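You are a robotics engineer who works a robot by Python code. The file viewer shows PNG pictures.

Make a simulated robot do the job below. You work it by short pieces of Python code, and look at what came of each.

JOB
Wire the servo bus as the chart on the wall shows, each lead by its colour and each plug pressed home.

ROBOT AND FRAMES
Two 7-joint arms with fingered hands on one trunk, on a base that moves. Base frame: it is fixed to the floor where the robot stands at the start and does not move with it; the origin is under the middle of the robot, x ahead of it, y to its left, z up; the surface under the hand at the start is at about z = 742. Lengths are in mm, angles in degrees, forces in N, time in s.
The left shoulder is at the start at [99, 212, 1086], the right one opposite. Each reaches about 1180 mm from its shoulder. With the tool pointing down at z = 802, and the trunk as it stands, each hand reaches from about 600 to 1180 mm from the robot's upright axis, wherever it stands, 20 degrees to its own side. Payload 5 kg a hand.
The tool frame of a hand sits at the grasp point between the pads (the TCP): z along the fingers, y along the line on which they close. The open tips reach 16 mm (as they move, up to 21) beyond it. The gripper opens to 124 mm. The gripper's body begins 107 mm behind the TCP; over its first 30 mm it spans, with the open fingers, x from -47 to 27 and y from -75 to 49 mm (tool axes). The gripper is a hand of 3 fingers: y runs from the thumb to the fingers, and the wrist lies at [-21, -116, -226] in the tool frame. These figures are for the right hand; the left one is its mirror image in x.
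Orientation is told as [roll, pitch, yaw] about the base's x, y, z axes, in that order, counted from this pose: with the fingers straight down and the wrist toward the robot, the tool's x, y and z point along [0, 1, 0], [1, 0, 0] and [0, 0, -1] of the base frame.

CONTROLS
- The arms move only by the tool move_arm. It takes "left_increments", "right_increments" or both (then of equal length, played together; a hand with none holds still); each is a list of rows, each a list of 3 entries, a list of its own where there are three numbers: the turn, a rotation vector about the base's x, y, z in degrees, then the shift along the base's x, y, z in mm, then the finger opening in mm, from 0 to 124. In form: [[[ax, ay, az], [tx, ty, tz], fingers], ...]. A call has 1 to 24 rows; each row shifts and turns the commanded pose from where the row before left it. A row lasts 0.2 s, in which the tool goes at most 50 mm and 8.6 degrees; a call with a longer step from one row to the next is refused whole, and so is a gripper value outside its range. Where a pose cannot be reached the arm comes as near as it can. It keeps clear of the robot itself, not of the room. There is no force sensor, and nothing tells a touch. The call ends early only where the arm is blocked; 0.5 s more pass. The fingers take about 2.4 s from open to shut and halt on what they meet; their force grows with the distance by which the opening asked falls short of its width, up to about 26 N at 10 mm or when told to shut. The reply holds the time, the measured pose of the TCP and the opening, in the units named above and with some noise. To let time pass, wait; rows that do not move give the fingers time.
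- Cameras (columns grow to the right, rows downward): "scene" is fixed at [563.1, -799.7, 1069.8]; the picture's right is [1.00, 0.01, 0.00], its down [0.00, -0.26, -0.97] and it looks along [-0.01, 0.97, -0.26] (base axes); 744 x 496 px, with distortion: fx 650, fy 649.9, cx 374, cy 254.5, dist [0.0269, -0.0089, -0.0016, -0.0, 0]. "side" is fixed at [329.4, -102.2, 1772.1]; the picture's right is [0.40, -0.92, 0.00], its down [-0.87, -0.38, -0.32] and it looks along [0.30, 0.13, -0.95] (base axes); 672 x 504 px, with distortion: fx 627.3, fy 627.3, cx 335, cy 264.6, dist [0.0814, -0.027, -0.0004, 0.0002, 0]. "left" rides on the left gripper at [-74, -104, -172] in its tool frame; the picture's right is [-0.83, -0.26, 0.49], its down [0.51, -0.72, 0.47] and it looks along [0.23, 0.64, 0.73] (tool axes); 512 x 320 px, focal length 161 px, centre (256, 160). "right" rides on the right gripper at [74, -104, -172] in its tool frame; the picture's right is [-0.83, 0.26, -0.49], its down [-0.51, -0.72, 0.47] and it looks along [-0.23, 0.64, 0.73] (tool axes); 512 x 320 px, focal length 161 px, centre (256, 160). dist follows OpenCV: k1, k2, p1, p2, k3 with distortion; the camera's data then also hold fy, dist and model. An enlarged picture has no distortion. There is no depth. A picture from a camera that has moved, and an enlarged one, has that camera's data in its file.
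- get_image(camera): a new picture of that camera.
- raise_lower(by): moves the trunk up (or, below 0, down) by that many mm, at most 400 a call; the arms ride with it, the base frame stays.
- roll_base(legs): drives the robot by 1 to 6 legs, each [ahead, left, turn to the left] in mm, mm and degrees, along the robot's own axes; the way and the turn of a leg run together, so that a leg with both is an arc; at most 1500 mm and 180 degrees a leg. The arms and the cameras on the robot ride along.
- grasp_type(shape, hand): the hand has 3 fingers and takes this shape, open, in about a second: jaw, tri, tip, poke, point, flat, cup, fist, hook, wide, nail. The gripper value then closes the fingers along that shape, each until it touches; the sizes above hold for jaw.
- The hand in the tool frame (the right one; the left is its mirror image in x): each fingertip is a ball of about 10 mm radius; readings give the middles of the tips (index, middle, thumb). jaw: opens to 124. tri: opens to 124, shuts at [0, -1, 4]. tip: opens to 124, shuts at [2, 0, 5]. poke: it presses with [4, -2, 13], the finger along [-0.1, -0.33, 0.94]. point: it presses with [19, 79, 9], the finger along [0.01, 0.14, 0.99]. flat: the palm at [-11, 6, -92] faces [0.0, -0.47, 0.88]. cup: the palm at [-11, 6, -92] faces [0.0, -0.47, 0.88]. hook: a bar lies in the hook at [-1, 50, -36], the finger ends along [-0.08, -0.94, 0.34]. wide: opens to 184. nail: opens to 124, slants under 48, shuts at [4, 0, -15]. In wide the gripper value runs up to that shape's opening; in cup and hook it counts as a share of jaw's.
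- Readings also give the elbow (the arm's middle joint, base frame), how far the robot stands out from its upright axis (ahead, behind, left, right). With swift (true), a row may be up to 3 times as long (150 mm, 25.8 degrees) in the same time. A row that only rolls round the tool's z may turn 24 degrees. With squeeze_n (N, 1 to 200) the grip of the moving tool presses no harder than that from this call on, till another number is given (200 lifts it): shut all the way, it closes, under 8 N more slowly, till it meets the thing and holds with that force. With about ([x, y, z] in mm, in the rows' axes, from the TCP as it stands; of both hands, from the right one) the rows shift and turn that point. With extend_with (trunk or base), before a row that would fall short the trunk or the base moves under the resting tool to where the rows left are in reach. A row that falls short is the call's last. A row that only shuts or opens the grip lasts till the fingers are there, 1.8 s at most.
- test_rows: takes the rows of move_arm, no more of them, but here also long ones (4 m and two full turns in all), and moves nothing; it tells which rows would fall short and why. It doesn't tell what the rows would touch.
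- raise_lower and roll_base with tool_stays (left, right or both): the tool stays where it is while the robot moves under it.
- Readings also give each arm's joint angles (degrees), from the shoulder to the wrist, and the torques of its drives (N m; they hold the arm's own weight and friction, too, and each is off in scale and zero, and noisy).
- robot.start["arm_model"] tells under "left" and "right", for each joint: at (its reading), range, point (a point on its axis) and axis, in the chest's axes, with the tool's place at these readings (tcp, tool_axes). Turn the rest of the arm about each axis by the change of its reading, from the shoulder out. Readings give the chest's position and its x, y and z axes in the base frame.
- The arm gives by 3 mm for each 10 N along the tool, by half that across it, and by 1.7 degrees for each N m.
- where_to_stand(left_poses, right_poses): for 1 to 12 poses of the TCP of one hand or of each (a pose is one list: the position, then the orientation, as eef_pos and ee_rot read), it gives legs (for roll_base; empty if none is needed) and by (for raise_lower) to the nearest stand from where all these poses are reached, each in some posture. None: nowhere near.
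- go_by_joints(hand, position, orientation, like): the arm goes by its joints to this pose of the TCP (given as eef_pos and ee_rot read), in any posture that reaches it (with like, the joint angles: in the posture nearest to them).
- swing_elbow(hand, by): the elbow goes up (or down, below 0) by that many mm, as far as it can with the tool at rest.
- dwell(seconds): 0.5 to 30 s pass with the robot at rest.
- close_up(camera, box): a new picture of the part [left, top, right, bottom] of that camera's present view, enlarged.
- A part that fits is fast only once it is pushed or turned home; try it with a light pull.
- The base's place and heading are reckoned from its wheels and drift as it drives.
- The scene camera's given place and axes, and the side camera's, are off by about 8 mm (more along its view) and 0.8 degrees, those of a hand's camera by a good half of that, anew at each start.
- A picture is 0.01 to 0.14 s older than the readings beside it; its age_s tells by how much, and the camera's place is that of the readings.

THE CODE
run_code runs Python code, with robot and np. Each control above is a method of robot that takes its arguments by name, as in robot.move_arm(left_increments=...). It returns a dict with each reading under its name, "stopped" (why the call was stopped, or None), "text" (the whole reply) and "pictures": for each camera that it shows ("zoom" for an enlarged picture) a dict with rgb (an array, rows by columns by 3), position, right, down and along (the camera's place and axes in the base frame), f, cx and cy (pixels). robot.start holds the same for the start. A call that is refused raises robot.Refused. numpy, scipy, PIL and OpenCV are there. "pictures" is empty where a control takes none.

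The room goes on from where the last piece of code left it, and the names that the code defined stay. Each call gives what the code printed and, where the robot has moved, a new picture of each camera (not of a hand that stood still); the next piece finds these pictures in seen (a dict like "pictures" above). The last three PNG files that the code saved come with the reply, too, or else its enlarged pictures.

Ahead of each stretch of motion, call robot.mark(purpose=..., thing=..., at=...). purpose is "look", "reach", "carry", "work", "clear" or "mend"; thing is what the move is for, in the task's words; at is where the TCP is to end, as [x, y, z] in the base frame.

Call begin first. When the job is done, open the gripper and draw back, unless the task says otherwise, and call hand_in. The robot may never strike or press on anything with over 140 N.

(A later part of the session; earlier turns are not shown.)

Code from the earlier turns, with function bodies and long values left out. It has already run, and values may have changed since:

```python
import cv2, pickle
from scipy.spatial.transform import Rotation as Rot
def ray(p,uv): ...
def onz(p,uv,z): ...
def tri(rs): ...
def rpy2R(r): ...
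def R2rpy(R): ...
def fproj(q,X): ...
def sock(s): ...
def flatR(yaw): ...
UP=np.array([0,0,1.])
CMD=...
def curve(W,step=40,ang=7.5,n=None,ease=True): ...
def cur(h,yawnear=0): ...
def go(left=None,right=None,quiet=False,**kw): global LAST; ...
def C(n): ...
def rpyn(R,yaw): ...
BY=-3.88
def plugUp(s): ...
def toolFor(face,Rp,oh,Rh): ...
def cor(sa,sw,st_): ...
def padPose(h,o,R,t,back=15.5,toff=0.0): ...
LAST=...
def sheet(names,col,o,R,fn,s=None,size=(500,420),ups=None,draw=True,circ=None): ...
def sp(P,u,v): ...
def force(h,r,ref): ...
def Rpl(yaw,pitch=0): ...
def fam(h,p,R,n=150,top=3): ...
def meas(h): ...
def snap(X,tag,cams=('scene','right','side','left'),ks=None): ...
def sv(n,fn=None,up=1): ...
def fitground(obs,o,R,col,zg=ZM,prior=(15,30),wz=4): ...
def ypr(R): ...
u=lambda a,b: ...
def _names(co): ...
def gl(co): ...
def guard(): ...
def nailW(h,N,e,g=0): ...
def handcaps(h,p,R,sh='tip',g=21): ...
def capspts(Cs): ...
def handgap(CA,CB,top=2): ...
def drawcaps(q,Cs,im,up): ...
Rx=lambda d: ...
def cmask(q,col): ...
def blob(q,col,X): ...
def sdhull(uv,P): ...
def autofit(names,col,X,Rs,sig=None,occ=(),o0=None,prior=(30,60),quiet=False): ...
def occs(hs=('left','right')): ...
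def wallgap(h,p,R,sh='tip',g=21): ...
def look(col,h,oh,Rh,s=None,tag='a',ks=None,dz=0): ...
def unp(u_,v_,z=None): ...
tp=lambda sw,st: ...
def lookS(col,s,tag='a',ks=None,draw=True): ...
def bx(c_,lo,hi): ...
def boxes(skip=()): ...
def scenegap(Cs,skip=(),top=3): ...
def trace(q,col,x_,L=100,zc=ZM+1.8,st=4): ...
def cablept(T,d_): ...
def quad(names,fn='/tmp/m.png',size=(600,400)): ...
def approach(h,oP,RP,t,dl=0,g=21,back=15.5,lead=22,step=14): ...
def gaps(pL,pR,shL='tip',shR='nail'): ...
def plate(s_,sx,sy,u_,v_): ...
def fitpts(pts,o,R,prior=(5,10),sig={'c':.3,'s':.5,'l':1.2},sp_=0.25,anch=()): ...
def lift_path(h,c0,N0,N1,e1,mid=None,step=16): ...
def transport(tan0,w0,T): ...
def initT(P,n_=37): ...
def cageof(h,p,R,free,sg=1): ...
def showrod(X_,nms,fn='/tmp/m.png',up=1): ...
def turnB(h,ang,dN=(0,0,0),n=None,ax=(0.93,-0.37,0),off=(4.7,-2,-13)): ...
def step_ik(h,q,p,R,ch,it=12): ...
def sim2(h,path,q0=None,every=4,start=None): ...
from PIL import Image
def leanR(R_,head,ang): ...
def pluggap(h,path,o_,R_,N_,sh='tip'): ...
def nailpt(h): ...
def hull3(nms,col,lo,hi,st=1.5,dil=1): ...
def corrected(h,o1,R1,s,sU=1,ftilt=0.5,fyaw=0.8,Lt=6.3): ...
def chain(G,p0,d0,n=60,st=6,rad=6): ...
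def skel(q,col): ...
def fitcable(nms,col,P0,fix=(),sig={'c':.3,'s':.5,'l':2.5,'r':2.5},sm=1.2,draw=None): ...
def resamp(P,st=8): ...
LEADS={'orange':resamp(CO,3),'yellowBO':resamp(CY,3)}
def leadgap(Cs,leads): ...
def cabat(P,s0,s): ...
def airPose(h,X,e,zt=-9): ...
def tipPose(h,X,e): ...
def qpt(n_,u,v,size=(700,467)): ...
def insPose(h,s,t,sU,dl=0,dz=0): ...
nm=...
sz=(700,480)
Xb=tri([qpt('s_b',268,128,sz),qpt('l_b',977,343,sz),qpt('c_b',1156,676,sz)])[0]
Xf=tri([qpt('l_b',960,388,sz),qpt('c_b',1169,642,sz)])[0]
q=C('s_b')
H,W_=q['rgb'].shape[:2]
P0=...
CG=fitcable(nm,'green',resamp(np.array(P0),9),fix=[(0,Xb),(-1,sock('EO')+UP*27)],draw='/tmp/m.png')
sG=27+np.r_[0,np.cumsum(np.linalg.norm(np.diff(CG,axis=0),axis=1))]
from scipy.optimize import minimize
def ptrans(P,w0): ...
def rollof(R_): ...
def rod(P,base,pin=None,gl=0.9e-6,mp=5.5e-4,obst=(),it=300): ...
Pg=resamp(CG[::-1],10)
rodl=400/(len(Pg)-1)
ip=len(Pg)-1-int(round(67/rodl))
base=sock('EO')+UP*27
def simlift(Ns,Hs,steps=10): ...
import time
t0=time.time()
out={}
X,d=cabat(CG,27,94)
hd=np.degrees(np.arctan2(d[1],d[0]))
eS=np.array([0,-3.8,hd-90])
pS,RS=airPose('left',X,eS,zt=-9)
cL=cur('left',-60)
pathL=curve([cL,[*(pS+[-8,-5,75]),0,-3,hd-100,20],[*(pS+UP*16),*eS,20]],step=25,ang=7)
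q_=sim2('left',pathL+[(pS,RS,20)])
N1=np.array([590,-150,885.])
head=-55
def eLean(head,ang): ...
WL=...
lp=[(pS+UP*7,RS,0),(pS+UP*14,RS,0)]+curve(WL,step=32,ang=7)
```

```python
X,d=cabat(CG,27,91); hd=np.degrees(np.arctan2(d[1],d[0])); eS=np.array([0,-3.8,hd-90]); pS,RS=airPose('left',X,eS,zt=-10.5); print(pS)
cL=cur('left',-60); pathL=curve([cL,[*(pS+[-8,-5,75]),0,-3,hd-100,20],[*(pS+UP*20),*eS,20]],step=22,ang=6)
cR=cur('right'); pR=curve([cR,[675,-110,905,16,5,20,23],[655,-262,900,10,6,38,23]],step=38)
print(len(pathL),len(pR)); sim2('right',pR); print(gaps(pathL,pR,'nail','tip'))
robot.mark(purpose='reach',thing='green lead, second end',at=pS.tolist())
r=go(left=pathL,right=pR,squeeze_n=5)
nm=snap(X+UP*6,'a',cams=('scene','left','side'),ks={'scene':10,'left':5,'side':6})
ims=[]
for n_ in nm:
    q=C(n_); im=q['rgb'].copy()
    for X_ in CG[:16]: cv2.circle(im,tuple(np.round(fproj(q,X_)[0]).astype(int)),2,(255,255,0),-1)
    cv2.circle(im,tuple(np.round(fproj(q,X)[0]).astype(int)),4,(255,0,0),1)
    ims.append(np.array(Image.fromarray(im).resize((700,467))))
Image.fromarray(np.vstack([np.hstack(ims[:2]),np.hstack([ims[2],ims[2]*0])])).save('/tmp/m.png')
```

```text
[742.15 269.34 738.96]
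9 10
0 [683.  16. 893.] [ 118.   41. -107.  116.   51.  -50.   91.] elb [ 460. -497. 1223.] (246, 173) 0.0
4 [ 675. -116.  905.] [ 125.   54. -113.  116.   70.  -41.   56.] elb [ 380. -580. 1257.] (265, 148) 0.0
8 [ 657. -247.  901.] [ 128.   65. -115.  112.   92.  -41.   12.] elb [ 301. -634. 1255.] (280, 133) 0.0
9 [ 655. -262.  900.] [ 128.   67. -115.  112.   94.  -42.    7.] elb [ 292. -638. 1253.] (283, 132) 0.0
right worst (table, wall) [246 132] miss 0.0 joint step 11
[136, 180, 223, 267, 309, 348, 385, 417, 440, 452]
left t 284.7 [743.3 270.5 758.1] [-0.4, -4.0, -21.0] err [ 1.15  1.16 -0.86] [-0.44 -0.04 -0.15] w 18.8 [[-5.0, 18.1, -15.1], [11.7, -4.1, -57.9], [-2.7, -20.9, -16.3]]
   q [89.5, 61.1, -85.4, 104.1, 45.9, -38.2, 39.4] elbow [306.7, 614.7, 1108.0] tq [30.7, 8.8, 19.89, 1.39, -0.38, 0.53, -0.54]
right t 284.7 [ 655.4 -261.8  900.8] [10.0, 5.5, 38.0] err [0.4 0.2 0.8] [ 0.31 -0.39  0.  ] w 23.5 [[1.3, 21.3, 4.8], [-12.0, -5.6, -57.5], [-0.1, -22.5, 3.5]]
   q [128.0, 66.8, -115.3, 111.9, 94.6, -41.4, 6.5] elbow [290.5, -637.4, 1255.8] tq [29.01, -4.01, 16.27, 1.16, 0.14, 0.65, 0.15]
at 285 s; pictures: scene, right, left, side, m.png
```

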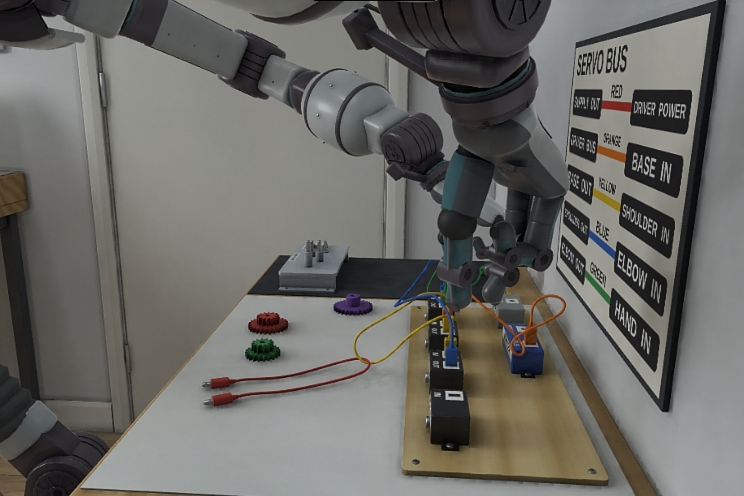

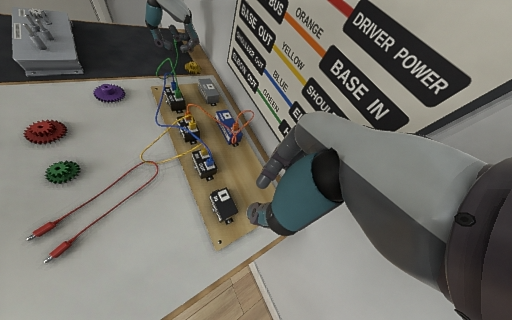

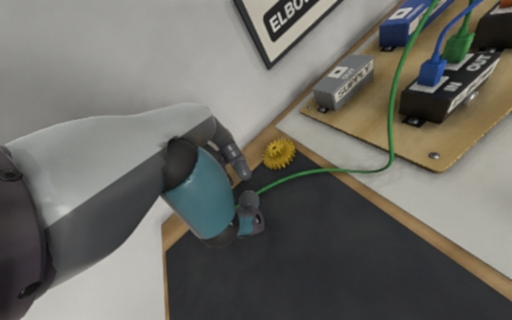

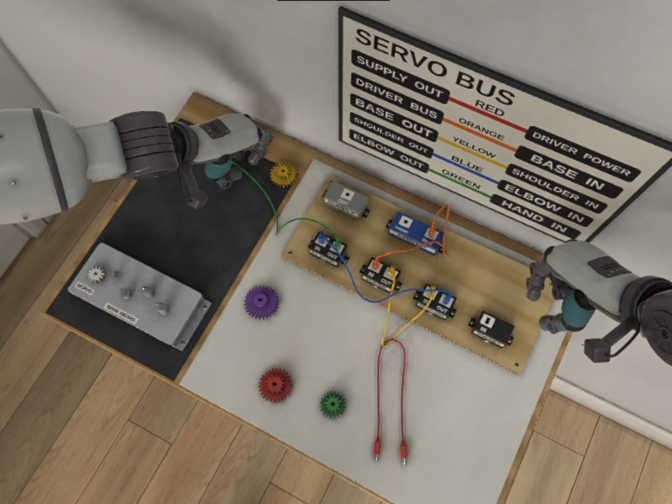

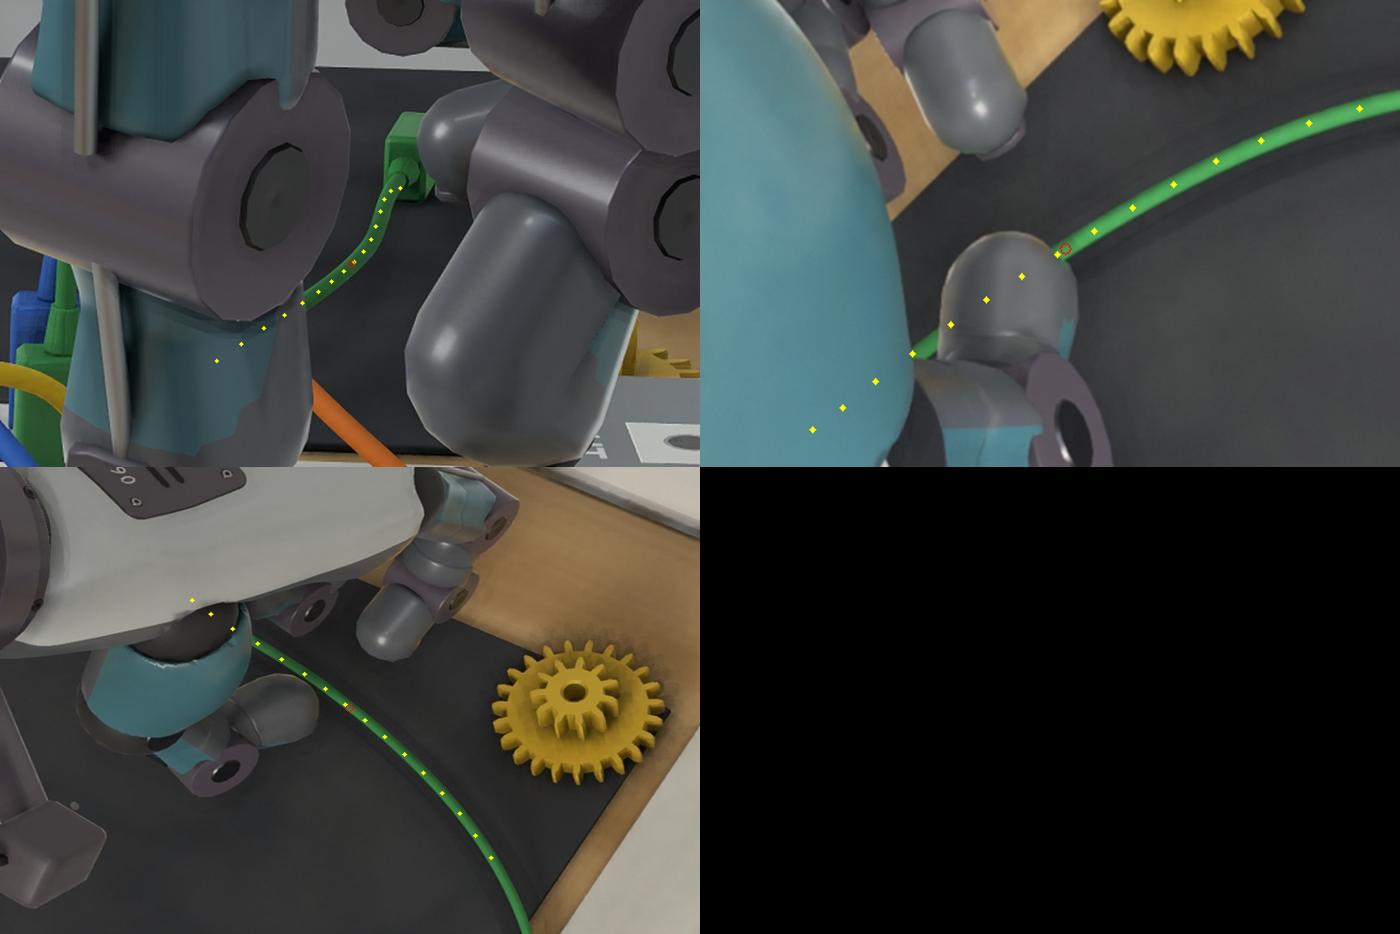

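```python
ref=LAST['left_joint torques']; pS2=pS+np.array([-0.7,-0.5,0.3])
robot.mark(purpose='reach',thing='green lead, second end',at=pS2.tolist())
r=go(left=[(pS2+UP*9,RS,19),(pS2+UP*2,RS,19),(pS2,RS,19),(pS2,RS,0),(pS2,RS,0),(pS2,RS,0)],squeeze_n=5); print(force('left',r,ref))
nm=snap(X+UP*4,'a',cams=('scene','left','side'),ks={'scene':12,'left':6,'side':8}); quad(nm,size=(700,467))
```

```text
left t 287.4 [740.  269.5 740.4] [-0.4, -4.0, -21.0] err [-1.45  0.66  1.14] [-0.44 -0.04 -0.15] w 0.0 [[-7.5, 6.6, -14.1], [12.0, -3.9, -62.0], [-3.0, -10.1, -16.0]]
   q [87.8, 60.4, -85.2, 103.0, 44.2, -37.0, 40.1] elbow [308.0, 612.0, 1099.6] tq [30.97, 9.16, 19.53, 1.48, -0.28, 0.62, -0.58]
[ 0.73 -0.35 -0.54]
at 287 s; pictures: scene, left, side, m.png
```

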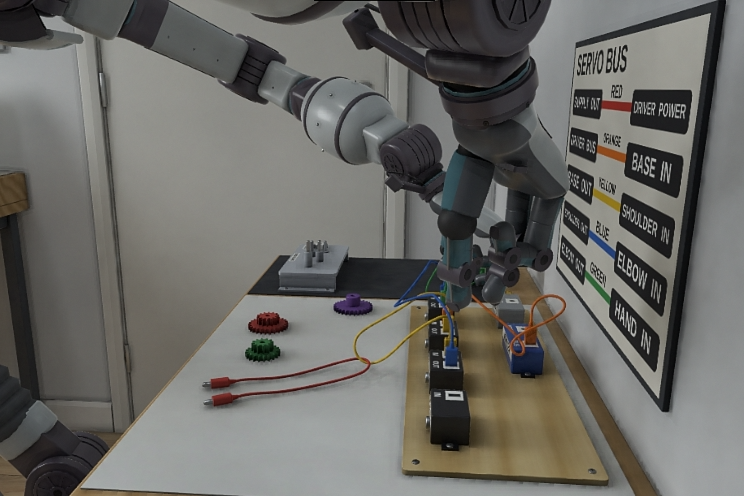

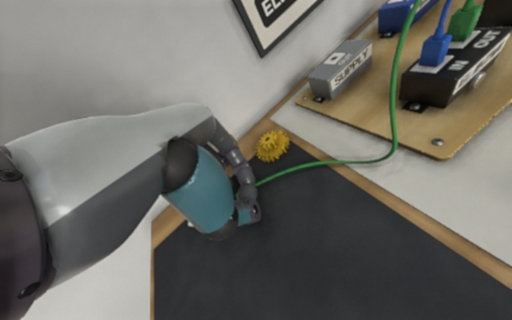

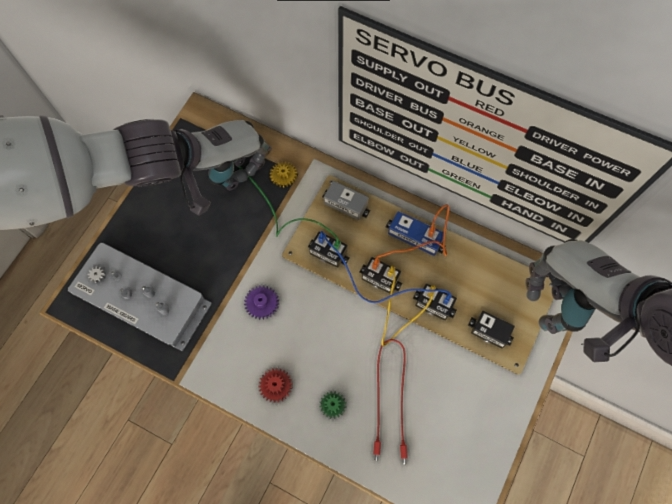

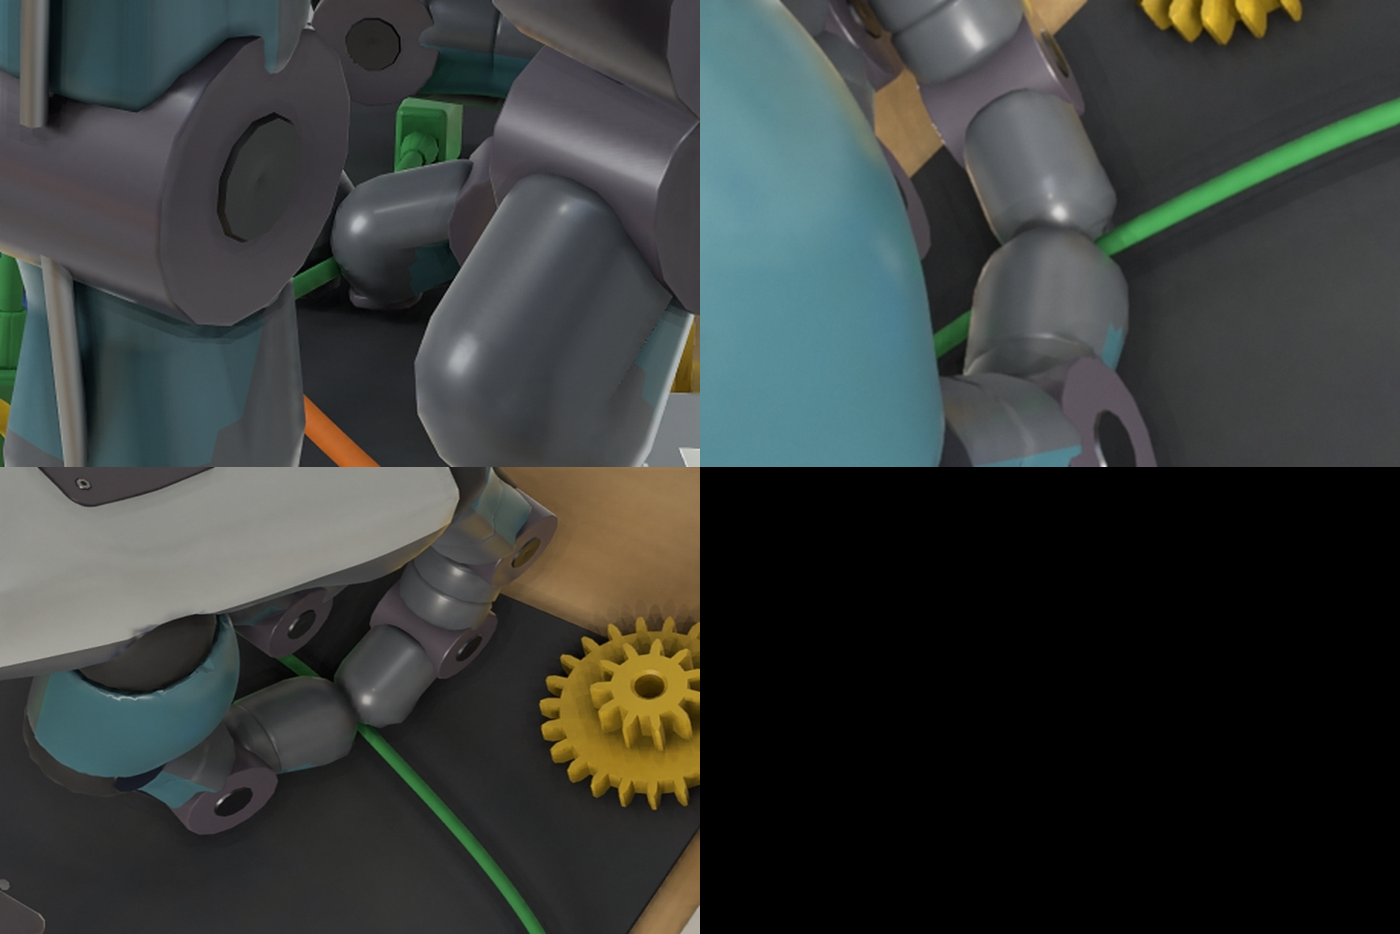

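```python
c0=cur('left',-20)
WL=[c0+[0,0,14,0,0,0,0],nailW('left',[730,255,820],eLean(62,8)),nailW('left',[700,160,950],eLean(20,25)),nailW('left',[655,10,975],eLean(-30,40)),nailW('left',N1,eLean(head,48))]
lp=[(c0[:3]+UP*7,RS,0),(c0[:3]+UP*14,RS,0)]+curve(WL,step=30,ang=6.5); g1=gaps(lp,[CMD['right']],'nail','tip'); print(len(lp),g1); assert min(g1)>30
robot.mark(purpose='carry',thing='green lead, second end, toward HAND IN',at=lp[-1][0].tolist())
r=go(left=lp,squeeze_n=5)
X0=N1+flatR(-55)[:,0]*52-UP*45
names=snap(X0,'a',ks={'scene':5,'side':6,'left':4,'right':4}); quad(names,size=(700,467))
```

```text
28 [451, 451, 449, 442, 426, 408, 392, 376, 360, 344, 329, 314, 299, 286, 273, 261, 248, 234, 220, 204, 188, 173, 160, 149, 139, 128, 116, 112]
left t 292.8 [624.1 -81.1 942.2] [44.8, -2.7, -138.5] err [-0.75 -0.08  1.62] [ 0.15  0.14 -0.16] w 0.0 [[-7.5, 6.8, -13.3], [11.7, -3.2, -68.8], [-4.7, -9.6, -16.1]]
   q [100.6, 42.7, -83.7, 112.8, 112.0, -41.2, -100.5] elbow [432.4, 509.1, 1121.4] tq [35.44, 0.83, 20.23, 0.75, 0.91, 0.47, -0.54]
left t 294.2 [ 590.8 -155.9  886.8] [47.8, -2.5, -147.9] err [-0.99 -0.27  1.36] [ 0.24  0.1  -0.09] w 0.0 [[-7.5, 6.8, -13.3], [11.7, -3.2, -68.8], [-4.7, -9.6, -16.1]]
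   q [94.9, 34.4, -84.4, 108.6, 111.5, -41.7, -110.3] elbow [456.0, 451.9, 1069.8] tq [37.13, -0.25, 19.3, 2.55, 0.89, 0.47, -0.47]
at 295 s; pictures: scene, left, side, m.png
```

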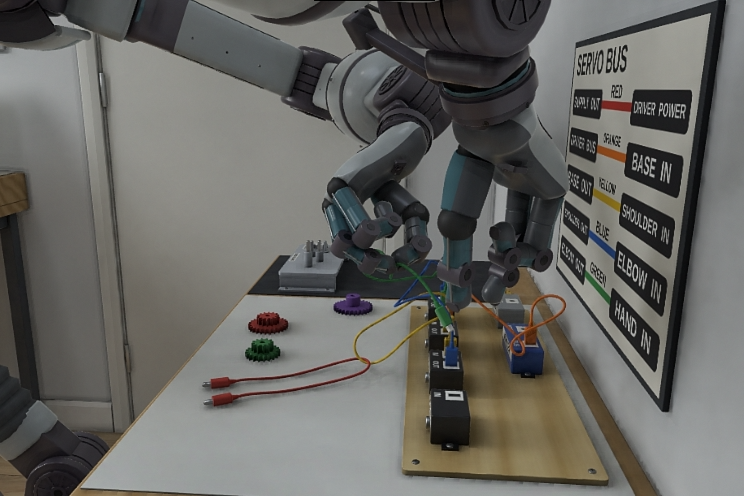

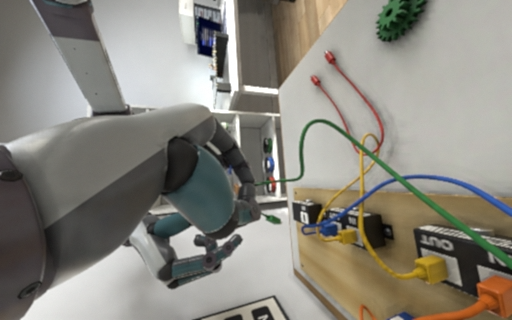

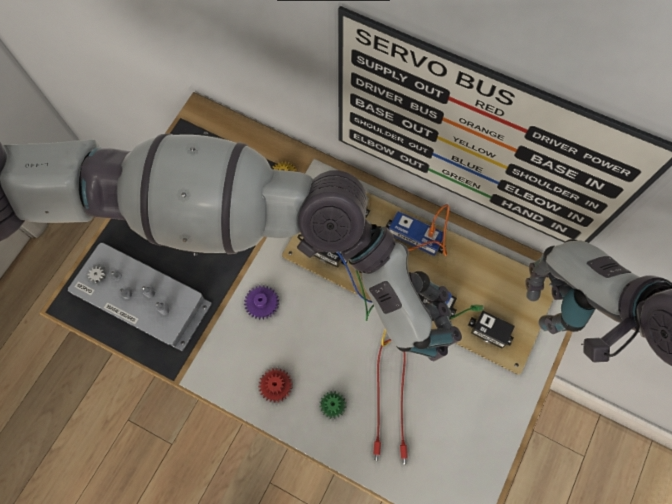

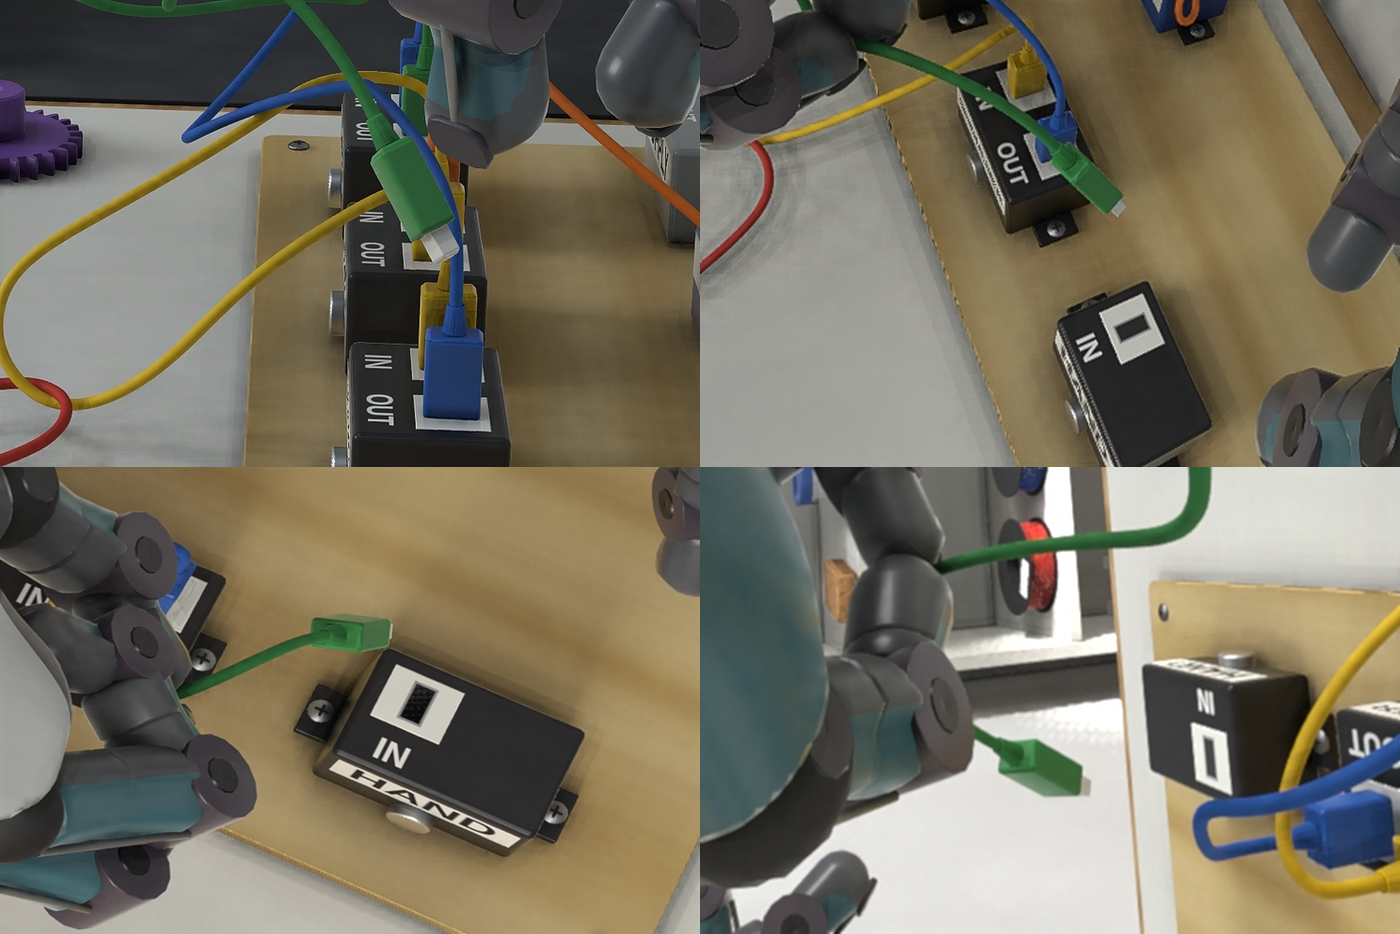

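```python
Xc=tri([qpt('c_a',415,185),qpt('r_a',1092,180),qpt('s_a',358,633),qpt('l_a',1045,768)])[0]; print(Xc)
names=snap(Xc,'a',ks={'scene':10,'side':10,'left':8,'right':8})
oP,RP=autofit(names,'green',Xc,[Rpl(-40,55)@Rx(a_) for a_ in (-85,-60,-30,20,55)],occ=occs())
sheet(names,'green',oP,RP,'/tmp/m.png',None,size=(600,480),ups=(1,2,1,2))
CBh=handcaps('left',*CMD['left'][:2],'nail',10)
for dl in (0,12,90,78):
  for t_ in (45,55,65,75):
    pA,RA=padPose('right',oP,RP@Rx(dl),t_); CA=handcaps('right',pA,RA,'tip',21)
    print(dl,t_,pA.round(0),R2rpy(RA).round(0),handgap(CA,CBh),scenegap(CA,top=1))
```

```text
[ 635.22 -186.14  847.58]
fit [ 639.34 -189.79  840.35] [-45.2  51.4 -51.4] cost [np.float64(152.7), np.float64(156.2), np.float64(157.3), np.float64(422.3), np.float64(467.2)] n [('c_a', 72), ('r_a', 80), ('s_a', 81), ('l_a', 83)] shifts [ 0.  -0.3  0.1 -0.2  0.   0.9  2.2  0.3] sd [0.4 0.7 0.8 2.7 1.5 1.2]
0 45 [ 635. -181.  856.] [18. 29. 89.] [(7, 'idx1', 'th1'), (11, 'idx1', 'th2')] [(23, 'wall', 'wrist')]
0 55 [ 634. -180.  856.] [ 8. 29. 89.] [(-3, 'idx1', 'th1'), (0, 'idx1', 'th2')] [(34, 'bSO', 'idx3')]
0 65 [ 633. -180.  856.] [-2. 29. 89.] [(-15, 'idx1', 'th1'), (-11, 'palm', 'thenar')] [(34, 'bSO', 'idx3')]
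0 75 [ 632. -180.  856.] [-12.  29.  89.] [(-26, 'palm', 'thenar'), (-24, 'idx1', 'th1')] [(34, 'bSO', 'idx3')]
12 45 [ 635. -181.  856.] [13. 23. 78.] [(12, 'idx1', 'th1'), (16, 'idx1', 'th2')] [(34, 'bSO', 'idx3')]
12 55 [ 634. -181.  856.] [ 3. 23. 78.] [(2, 'idx1', 'th1'), (5, 'idx1', 'th2')] [(34, 'bSO', 'idx3')]
12 65 [ 633. -181.  857.] [-7. 23. 78.] [(-9, 'idx1', 'th1'), (-6, 'idx1', 'th2')] [(34, 'bSO', 'idx3')]
12 75 [ 632. -181.  857.] [-17.  23.  78.] [(-22, 'idx1', 'th1'), (-18, 'palm', 'thenar')] [(34, 'bSO', 'idx3')]
90 45 [ 632. -185.  857.] [ 13. -23.  13.] [(18, 'thenar', 'idx2'), (18, 'thenar', 'mid1')] [(51, 'bSO', 'idx3')]
90 55 [ 631. -184.  857.] [  3. -23.  13.] [(2, 'thenar', 'mid1'), (3, 'thenar', 'mid2')] [(51, 'bSO', 'idx3')]
90 65 [ 631. -183.  857.] [ -7. -23.  13.] [(-15, 'thenar', 'mid1'), (-14, 'thenar', 'mid2')] [(51, 'bSO', 'idx3')]
90 75 [ 631. -183.  857.] [-17. -23.  13.] [(-30, 'thenar', 'mid2'), (-29, 'thenar', 'mid1')] [(51, 'bSO', 'idx3')]
78 45 [ 632. -185.  857.] [  9. -16.  23.] [(27, 'thenar', 'idx2'), (27, 'thenar', 'mid1')] [(48, 'bSO', 'idx3')]
78 55 [ 632. -184.  857.] [ -1. -16.  23.] [(11, 'thenar', 'mid1'), (12, 'thenar', 'mid2')] [(48, 'bSO', 'idx3')]
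78 65 [ 632. -183.  857.] [-11. -16.  23.] [(-5, 'thenar', 'mid1'), (-4, 'thenar', 'mid2')] [(48, 'bSO', 'idx3')]
78 75 [ 631. -182.  857.] [-21. -16.  23.] [(-20, 'thenar', 'mid2'), (-20, 'thenar', 'mid1')] [(48, 'bSO', 'idx3')]
at 295 s; pictures: m.png
```

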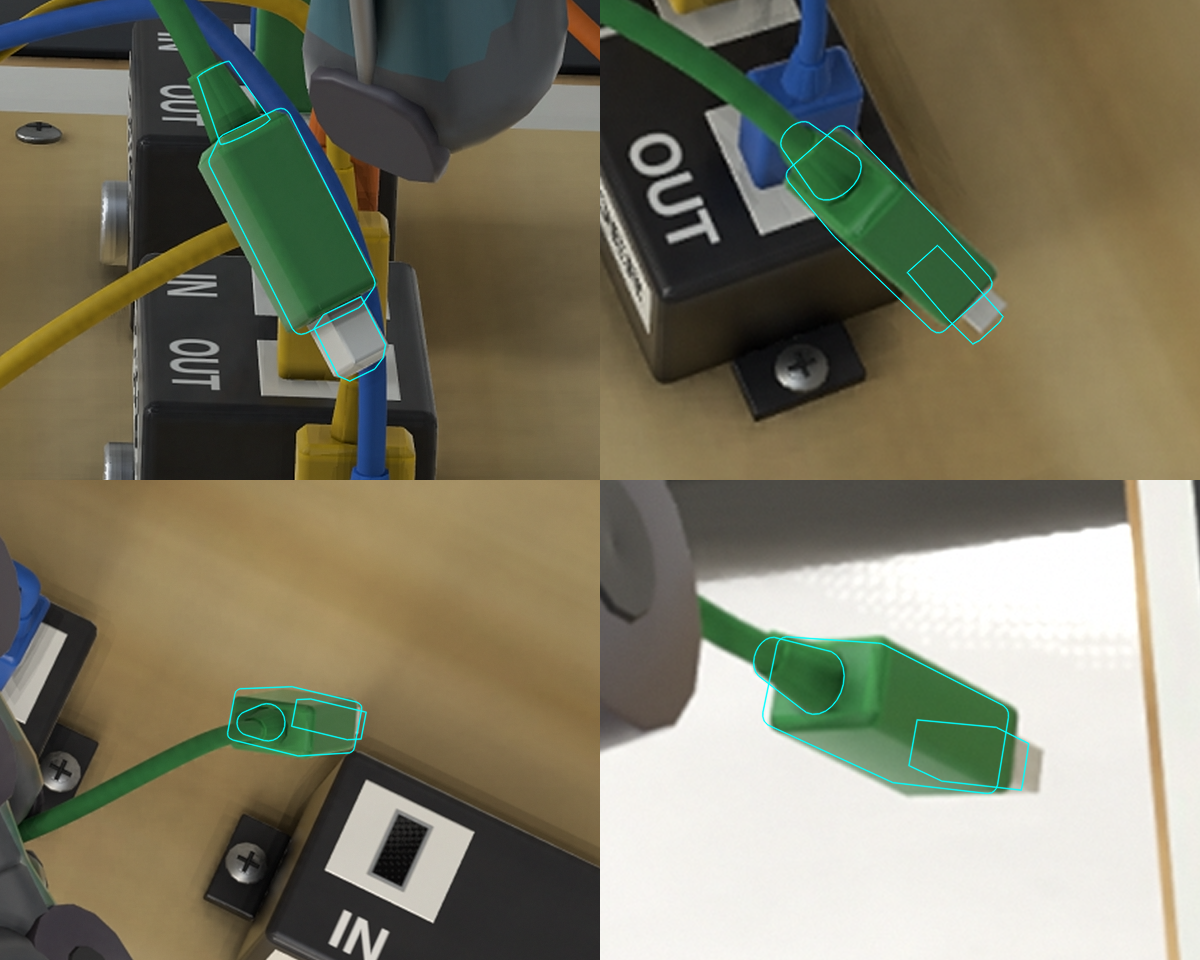

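```python
pB,RB,_=CMD['left']; Nn=nailpt('left'); off=(Nn-pB)@RB
oS=oP+np.array([-3,3,-4]); RSg=Rpl(-47,55)@Rx(-52)
res=[]
for ax_ in (-25,-12,0,12,25):
  for ay in (-15,-8,0,8,15):
    Rn=RB@Rot.from_rotvec(np.radians([ax_,ay,0])).as_matrix(); pn=Nn-Rn@off; Cn=handcaps('left',pn,Rn,'nail',10); row=[]
    for dl,t_ in ((8,50),(8,58)):
        pA,RA=padPose('right',oS,RSg@Rx(dl),t_); row.append(handgap(handcaps('right',pA,RA,'tip',21),Cn)[0])
    print(ax_,ay,rpyn(Rn,-150).round(0),row,scenegap(Cn,top=1),leadgap(Cn,{'b':LEADS['blue']}))
```

```text
-25 -15 [  36.  -21. -165.] [(-13, 'idx1', 'thenar'), (-26, 'idx1', 'thenar')] [(33, 'wall', 'wrist')] [(32, 'b', 'th1')]
-25 -8 [  44.  -20. -166.] [(-10, 'idx1', 'thenar'), (-22, 'idx1', 'thenar')] [(44, 'wall', 'wrist')] [(32, 'b', 'th1')]
-25 0 [  52.  -19. -167.] [(-7, 'idx1', 'thenar'), (-17, 'idx1', 'thenar')] [(56, 'wall', 'wrist')] [(28, 'b', 'cam')]
-25 8 [  60.  -17. -168.] [(-4, 'idx1', 'th1'), (-13, 'idx1', 'th1')] [(52, 'bEO', 'cam')] [(6, 'b', 'cam')]
-25 15 [  67.  -16. -169.] [(-4, 'idx1', 'th1'), (-12, 'idx1', 'th1')] [(33, 'bEO', 'cam')] [(-13, 'b', 'cam')]
-12 -15 [  34.  -12. -156.] [(0, 'idx1', 'thenar'), (-12, 'idx1', 'thenar')] [(76, 'bSI', 'th1')] [(38, 'b', 'th1')]
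-12 -8 [  41.  -11. -156.] [(1, 'idx1', 'th1'), (-10, 'idx1', 'thenar')] [(75, 'bSI', 'th1')] [(37, 'b', 'th1')]
-12 0 [  49.  -10. -157.] [(1, 'idx1', 'th1'), (-7, 'idx1', 'th1')] [(75, 'bSI', 'th1')] [(36, 'b', 'th1')]
-12 8 [  57.  -10. -157.] [(1, 'idx1', 'th1'), (-6, 'idx1', 'th1')] [(74, 'bSI', 'th1')] [(35, 'b', 'th1')]
-12 15 [  64.   -9. -158.] [(1, 'idx1', 'th1'), (-6, 'idx1', 'th1')] [(66, 'bEO', 'cam')] [(30, 'b', 'cam')]
0 -15 [  33.   -3. -148.] [(6, 'idx1', 'th1'), (-2, 'idx1', 'th1')] [(83, 'bSI', 'th1')] [(44, 'b', 'th1')]
0 -8 [  40.   -3. -148.] [(6, 'idx1', 'th1'), (-2, 'idx1', 'th1')] [(82, 'bSI', 'th1')] [(43, 'b', 'th1')]
0 0 [  48.   -3. -148.] [(7, 'idx1', 'th1'), (-2, 'idx1', 'th1')] [(81, 'bSI', 'th1')] [(42, 'b', 'th1')]
0 8 [  56.   -3. -148.] [(7, 'idx1', 'th1'), (-2, 'idx1', 'th1')] [(80, 'bSI', 'th1')] [(40, 'b', 'th1')]
0 15 [  63.   -3. -148.] [(7, 'idx1', 'th1'), (-1, 'idx1', 'th1')] [(79, 'bSI', 'th1')] [(39, 'b', 'th1')]
12 -15 [  33.    7. -140.] [(12, 'idx1', 'th1'), (3, 'idx1', 'th1')] [(90, 'bSI', 'th1')] [(50, 'b', 'th1')]
12 -8 [  40.    6. -139.] [(13, 'idx1', 'th1'), (4, 'idx1', 'th1')] [(89, 'bSI', 'th1')] [(49, 'b', 'th1')]
12 0 [  48.    5. -139.] [(14, 'idx1', 'th1'), (4, 'idx1', 'th1')] [(88, 'bSI', 'th1')] [(48, 'b', 'th1')]
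12 8 [  56.    5. -138.] [(14, 'idx1', 'th1'), (5, 'idx1', 'th1')] [(87, 'bSI', 'th1')] [(47, 'b', 'th1')]
12 15 [  63.    4. -138.] [(15, 'idx1', 'th1'), (5, 'idx1', 'th1')] [(86, 'bSI', 'th1')] [(45, 'b', 'th1')]
25 -15 [  35.   16. -131.] [(20, 'idx1', 'th1'), (10, 'idx1', 'th1')] [(95, 'bSO', 'th2')] [(58, 'b', 'th1')]
25 -8 [  42.   15. -130.] [(21, 'idx1', 'th1'), (11, 'idx1', 'th1')] [(94, 'bSO', 'th2')] [(57, 'b', 'th1')]
25 0 [  50.   14. -129.] [(22, 'idx1', 'th1'), (12, 'idx1', 'th1')] [(94, 'bSO', 'th2')] [(56, 'b', 'th1')]
25 8 [  58.   13. -128.] [(23, 'idx1', 'th1'), (13, 'idx1', 'th1')] [(94, 'bSI', 'th1')] [(54, 'b', 'th1')]
25 15 [  65.   11. -127.] [(23, 'idx1', 'th1'), (14, 'idx1', 'th1')] [(93, 'bSI', 'th1')] [(52, 'b', 'th1')]
at 295 s; pictures: none, as the robot has not moved
```

```python
tA,dlA=50,9
pl=turnB('left',30,ax=(-1,0,0),off=(4.1,-1.5,-8),n=7); print(rpyn(pl[-1][1],-150))
pA,RA=padPose('right',oS,RSg@Rx(dlA),tA); eA=R2rpy(RA); cR=cur('right',40); pre=pA+RSg[:,2]*26-RA[:,2]*14
pr=curve([cR,[*(pre+[10,-28,14]),*(cR[3:6]*.3+eA*.7),23],[*pre,*eA,23]],step=16,ang=6.5); print(pA,eA,len(pr))
sim2('left',pl); sim2('right',pr+[(pA,RA,23)]); print(gaps(pl,pr+[(pA,RA,23)],'nail','tip')); print(pluggap('right',pr+[(pA,RA,23)],oP,RP,Nn))
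print([sorted(scenegap(handcaps('right',*p_[:2],'tip',23),top=1)+leadgap(handcaps('right',*p_[:2],'tip',23),{'b':LEADS['blue']}))[0] for p_ in pr+[(pA,RA,23)]])
oh_=(oS-pA)@RA; Rh_=RA.T@RSg@Rx(dlA); pI,RI=toolFor(sock('HI'),plugUp(1),oh_,Rh_); print(R2rpy(RI),scenegap(handcaps('right',pI,RI,'tip',11))); fam('right',pI,RI)
```

```text
[  51.07   17.18 -124.91]
[ 632.41 -178.48  852.81] [12.88 23.03 80.38] 9
0 [ 592. -155.  885.] [  96.   35.  -86.  110.  107.  -39. -106.] elb [ 458.  455. 1080.] (179, 176) 0.0
4 [ 594. -154.  885.] [100.  34. -92. 120.  60. -37. -60.] elb [ 472.  447. 1102.] (196, 246) 0.0
6 [ 595. -153.  885.] [ 98.  32. -90. 123.  47. -46. -50.] elb [ 472.  434. 1082.] (189, 263) 0.0
left worst (table, wall) [179 176] miss 0.0 joint step 13
0 [ 659. -255.  900.] [ 128.   65. -115.  110.   98.  -44.    2.] elb [ 307. -631. 1256.] (283, 118) 0.0
4 [ 670. -209.  892.] [ 125.   52. -112.  101.  109.  -56.  -18.] elb [ 391. -572. 1259.] (272, 52) 0.0
8 [ 660. -169.  875.] [ 124.   43. -113.   97.  110.  -64.  -28.] elb [ 445. -515. 1259.] (258, 36) 0.0
9 [ 632. -178.  853.] [ 124.   45. -114.  101.  108.  -62.  -26.] elb [ 432. -530. 1252.] (236, 63) 0.0
right worst (table, wall) [236  35] miss 0.0 joint step 6
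[108, 100, 92, 84, 77, 70, 62, 53, 49, 26]
[(62, 71, 'idx3'), (55, 64, 'idx3'), (49, 56, 'idx3'), (42, 49, 'idx3'), (37, 43, 'idx3'), (34, 38, 'idx3'), (31, 34, 'idx3'), (23, 28, 'th2'), (19, 24, 'th2'), (0, 9, 'th2')]
[(74, 'wall', 'mid1'), (69, 'wall', 'mid1'), (66, 'wall', 'wrist'), (50, 'wall', 'wrist'), (38, 'wall', 'wrist'), (28, 'wall', 'wrist'), (22, 'wall', 'wrist'), (21, 'wall', 'wrist'), (21, 'wall', 'wrist'), (8, 'b', 'idx1')]
[40.    0.   -3.88] [(5, 'H', 'th2'), (15, 'Hk', 'th2'), (36, 'board', 'th2')]
    27 [ 32.  53. -20. 116.  56. -43.  48.] [ 131. -586.  936.] [ 518. -372.  955.]
    27 [  62.   70.  -61.  116. -134.   25. -105.] [ 197. -650. 1080.] [ 518. -372.  955.]
at 295 s; pictures: none, as the robot has not moved
```

```python
pre=pA+RSg[:,2]*18-RA[:,2]*14
pr=curve([cR,[*(pre+[6,-28,14]),*(cR[3:6]*.3+eA*.7),23],[*pre,*eA,23]],step=16,ang=6.5)
print(pluggap('right',pr,oP,RP,Nn),[wallgap('right',*p_[:2]) for p_ in pr])
robot.mark(purpose='reach',thing='second green plug',at=pA.tolist())
r=go(left=pl,right=pr,squeeze_n=8)
Xc=oS-RSg[:,0]*10
names=snap(Xc,'a',ks={'scene':10,'side':10,'left':7,'right':7})
sheet(names,'green',oS,RSg,'/tmp/m.png',None,size=(600,480),ups=(1,2,1,2))
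```

```text
[(61, 70, 'idx3'), (52, 60, 'idx3'), (43, 50, 'idx3'), (34, 41, 'idx3'), (27, 33, 'idx3'), (23, 27, 'idx3'), (20, 23, 'idx3'), (16, 22, 'idx3'), (12, 17, 'th2')] [np.float64(77.0), np.float64(75.0), np.float64(75.0), np.float64(61.0), np.float64(49.0), np.float64(39.0), np.float64(32.0), np.float64(29.0), np.float64(29.0)]
left t 297.3 [ 594.4 -151.8  886.6] [50.9, 16.8, -125.3] err [-0.82  1.38  1.13] [-0.22  0.35 -0.34] w 0.0 [[-7.5, 6.6, -14.1], [11.8, -3.4, -71.3], [-4.7, -9.6, -16.1]]
   q [98.6, 32.1, -91.9, 122.6, 47.0, -43.9, -48.8] elbow [474.6, 437.9, 1092.8] tq [34.73, -1.23, 18.83, 2.27, -0.24, 0.74, -0.62]
right t 297.3 [ 653.1 -168.3  871.5] [13.0, 22.8, 80.4] err [ 0.15  2.4  -0.23] [ 0.24  0.07 -0.02] w 23.5 [[1.3, 21.3, 4.8], [-12.0, -5.6, -57.5], [-0.1, -22.5, 3.5]]
   q [123.4, 43.6, -112.8, 98.1, 109.6, -63.4, -27.3] elbow [442.2, -517.2, 1256.8] tq [38.02, -0.16, 16.45, 0.36, 0.59, -0.14, -0.05]
at 298 s; pictures: scene, right, left, side, m.png
```

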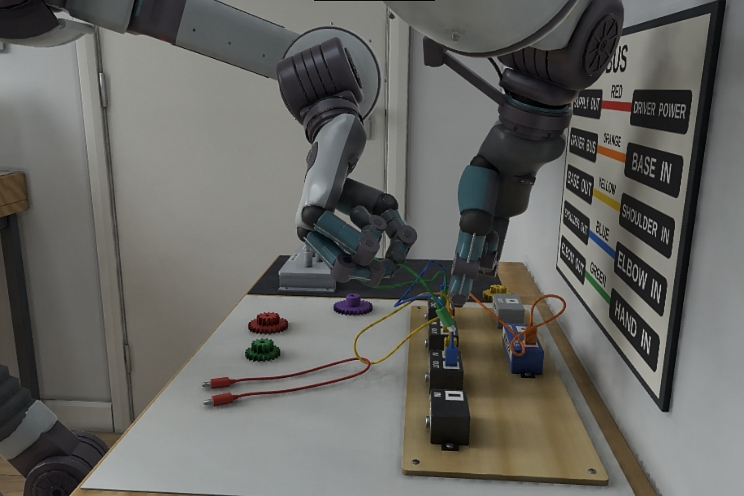

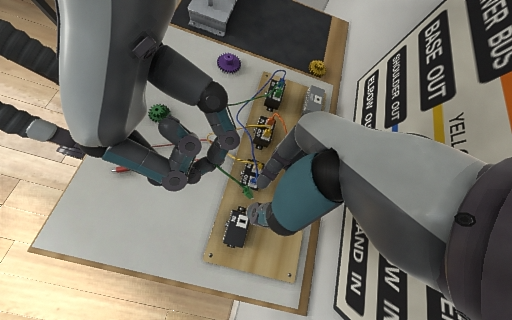

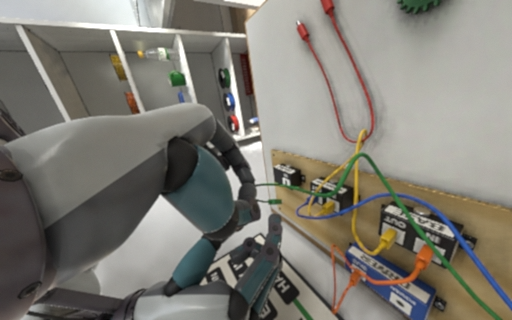

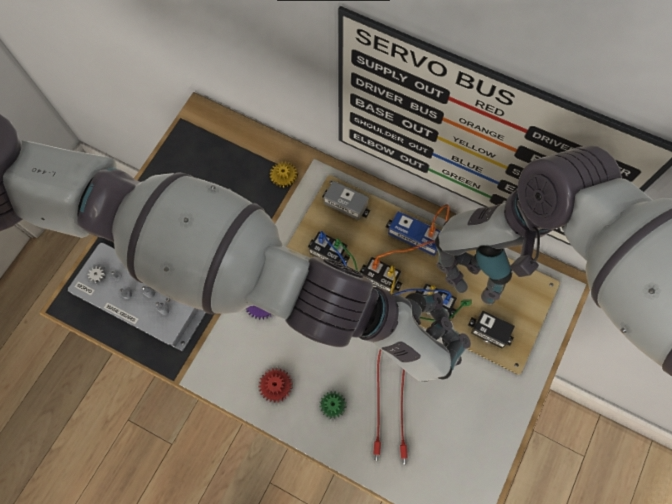

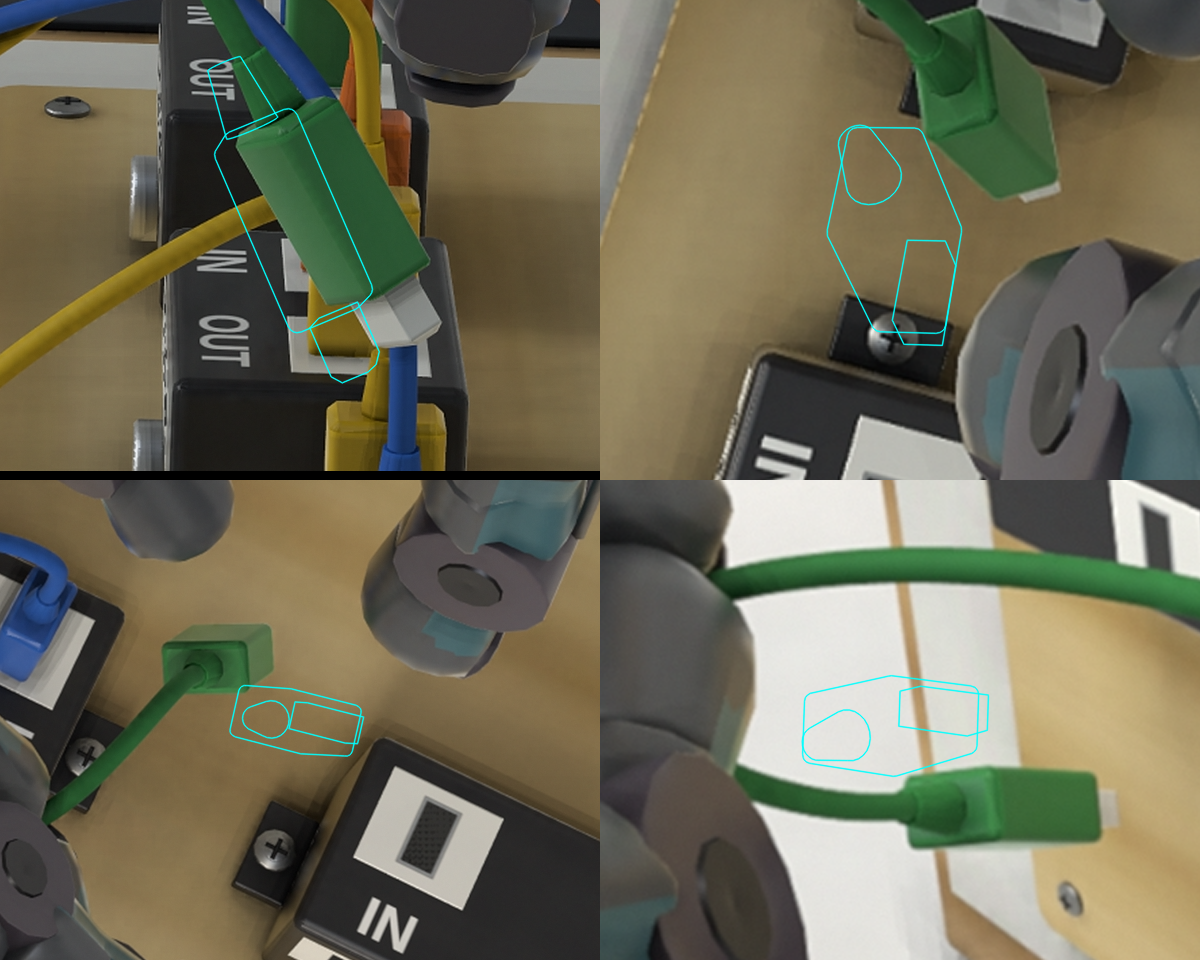

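```python
def ppt(u,v): q,_,uv=sp(None,u,v); return ray(q,np.array(uv))
Xc=tri([ppt(333,200),ppt(985,105),ppt(218,658),ppt(1003,808)])[0]; print(Xc)
pts=[sp(cor(-1,-1,-1),240,142),sp(cor(1,-1,-1),330,300),sp(cor(1,-1,1),383,286),sp(cor(1,1,1),427,262),sp(cor(-1,1,1),332,100),sp(cor(-1,-1,1),290,120)]
names=snap(Xc,'a',ks={'scene':10,'side':10,'left':7,'right':7})
o2,R2=autofit(names,'green',Xc,[Rpl(-20,55)@Rx(a_) for a_ in (-60,-40,-20)],occ=occs())
sheet(names,'green',o2,R2,'/tmp/m.png',None,size=(600,480),ups=(1,2,1,2))
CBh=handcaps('left',*CMD['left'][:2],'nail',10)
for dl in (0,10,20):
  for t_ in (45,52,60):
    pA,RA=padPose('right',o2,R2@Rx(dl),t_); CA=handcaps('right',pA,RA,'tip',21)
    print(dl,t_,pA.round(0),R2rpy(RA).round(0),handgap(CA,CBh),scenegap(CA,top=2),leadgap(CA,{'b':LEADS['blue']}))
```

```text
[ 638.5  -168.13  841.42]
fit [ 643.49 -166.88  828.12] [ -2.3  63.9 -21.1] cost [np.float64(131.3), np.float64(148.4), np.float64(235.9)] n [('c_a', 73), ('r_a', 82), ('s_a', 85), ('l_a', 77)] shifts [ 0.  -4.2  0.1 -0.5  0.5  0.5 -1.5  1.1] sd [0.5 1.1 2.8 2.4 0.9 1.7]
0 45 [ 639. -165.  846.] [ 20.   9. 107.] [(13, 'idx1', 'th1'), (16, 'idx1', 'th2')] [(-10, 'wall', 'wrist'), (26, 'bSO', 'idx3')] [(6, 'b', 'mid1')]
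0 52 [ 638. -165.  846.] [ 13.   9. 107.] [(4, 'idx1', 'th1'), (8, 'idx1', 'th2')] [(16, 'wall', 'wrist'), (26, 'bSO', 'idx3')] [(8, 'b', 'mid1')]
0 60 [ 637. -165.  846.] [  5.   9. 107.] [(-6, 'idx1', 'th1'), (-2, 'idx1', 'th2')] [(25, 'bSO', 'idx3'), (33, 'pSO', 'idx3')] [(10, 'b', 'mid1')]
10 45 [ 639. -165.  846.] [19.  5. 98.] [(19, 'idx1', 'th1'), (23, 'idx1', 'th2')] [(-1, 'wall', 'wrist'), (26, 'bSO', 'idx3')] [(8, 'b', 'idx2')]
10 52 [ 638. -166.  846.] [12.  5. 98.] [(11, 'idx1', 'th1'), (15, 'idx1', 'th2')] [(25, 'wall', 'wrist'), (26, 'bSO', 'idx3')] [(10, 'b', 'idx2')]
10 60 [ 638. -166.  847.] [ 4.  5. 98.] [(2, 'idx1', 'th1'), (6, 'idx1', 'th2')] [(25, 'bSO', 'idx3'), (33, 'pSO', 'idx3')] [(11, 'b', 'idx3')]
20 45 [ 639. -166.  846.] [19.  1. 89.] [(26, 'idx1', 'th1'), (28, 'idx2', 'th1')] [(13, 'wall', 'wrist'), (26, 'bSO', 'idx3')] [(9, 'b', 'idx3')]
20 52 [ 638. -166.  846.] [12.  1. 89.] [(19, 'idx1', 'th1'), (22, 'idx1', 'th2')] [(26, 'bSO', 'idx3'), (34, 'pSO', 'idx3')] [(9, 'b', 'idx3')]
20 60 [ 638. -166.  847.] [ 4.  1. 89.] [(10, 'idx1', 'th1'), (13, 'idx1', 'th2')] [(26, 'bSO', 'idx3'), (34, 'pSO', 'idx3')] [(9, 'b', 'idx3')]
at 298 s; pictures: m.png
```

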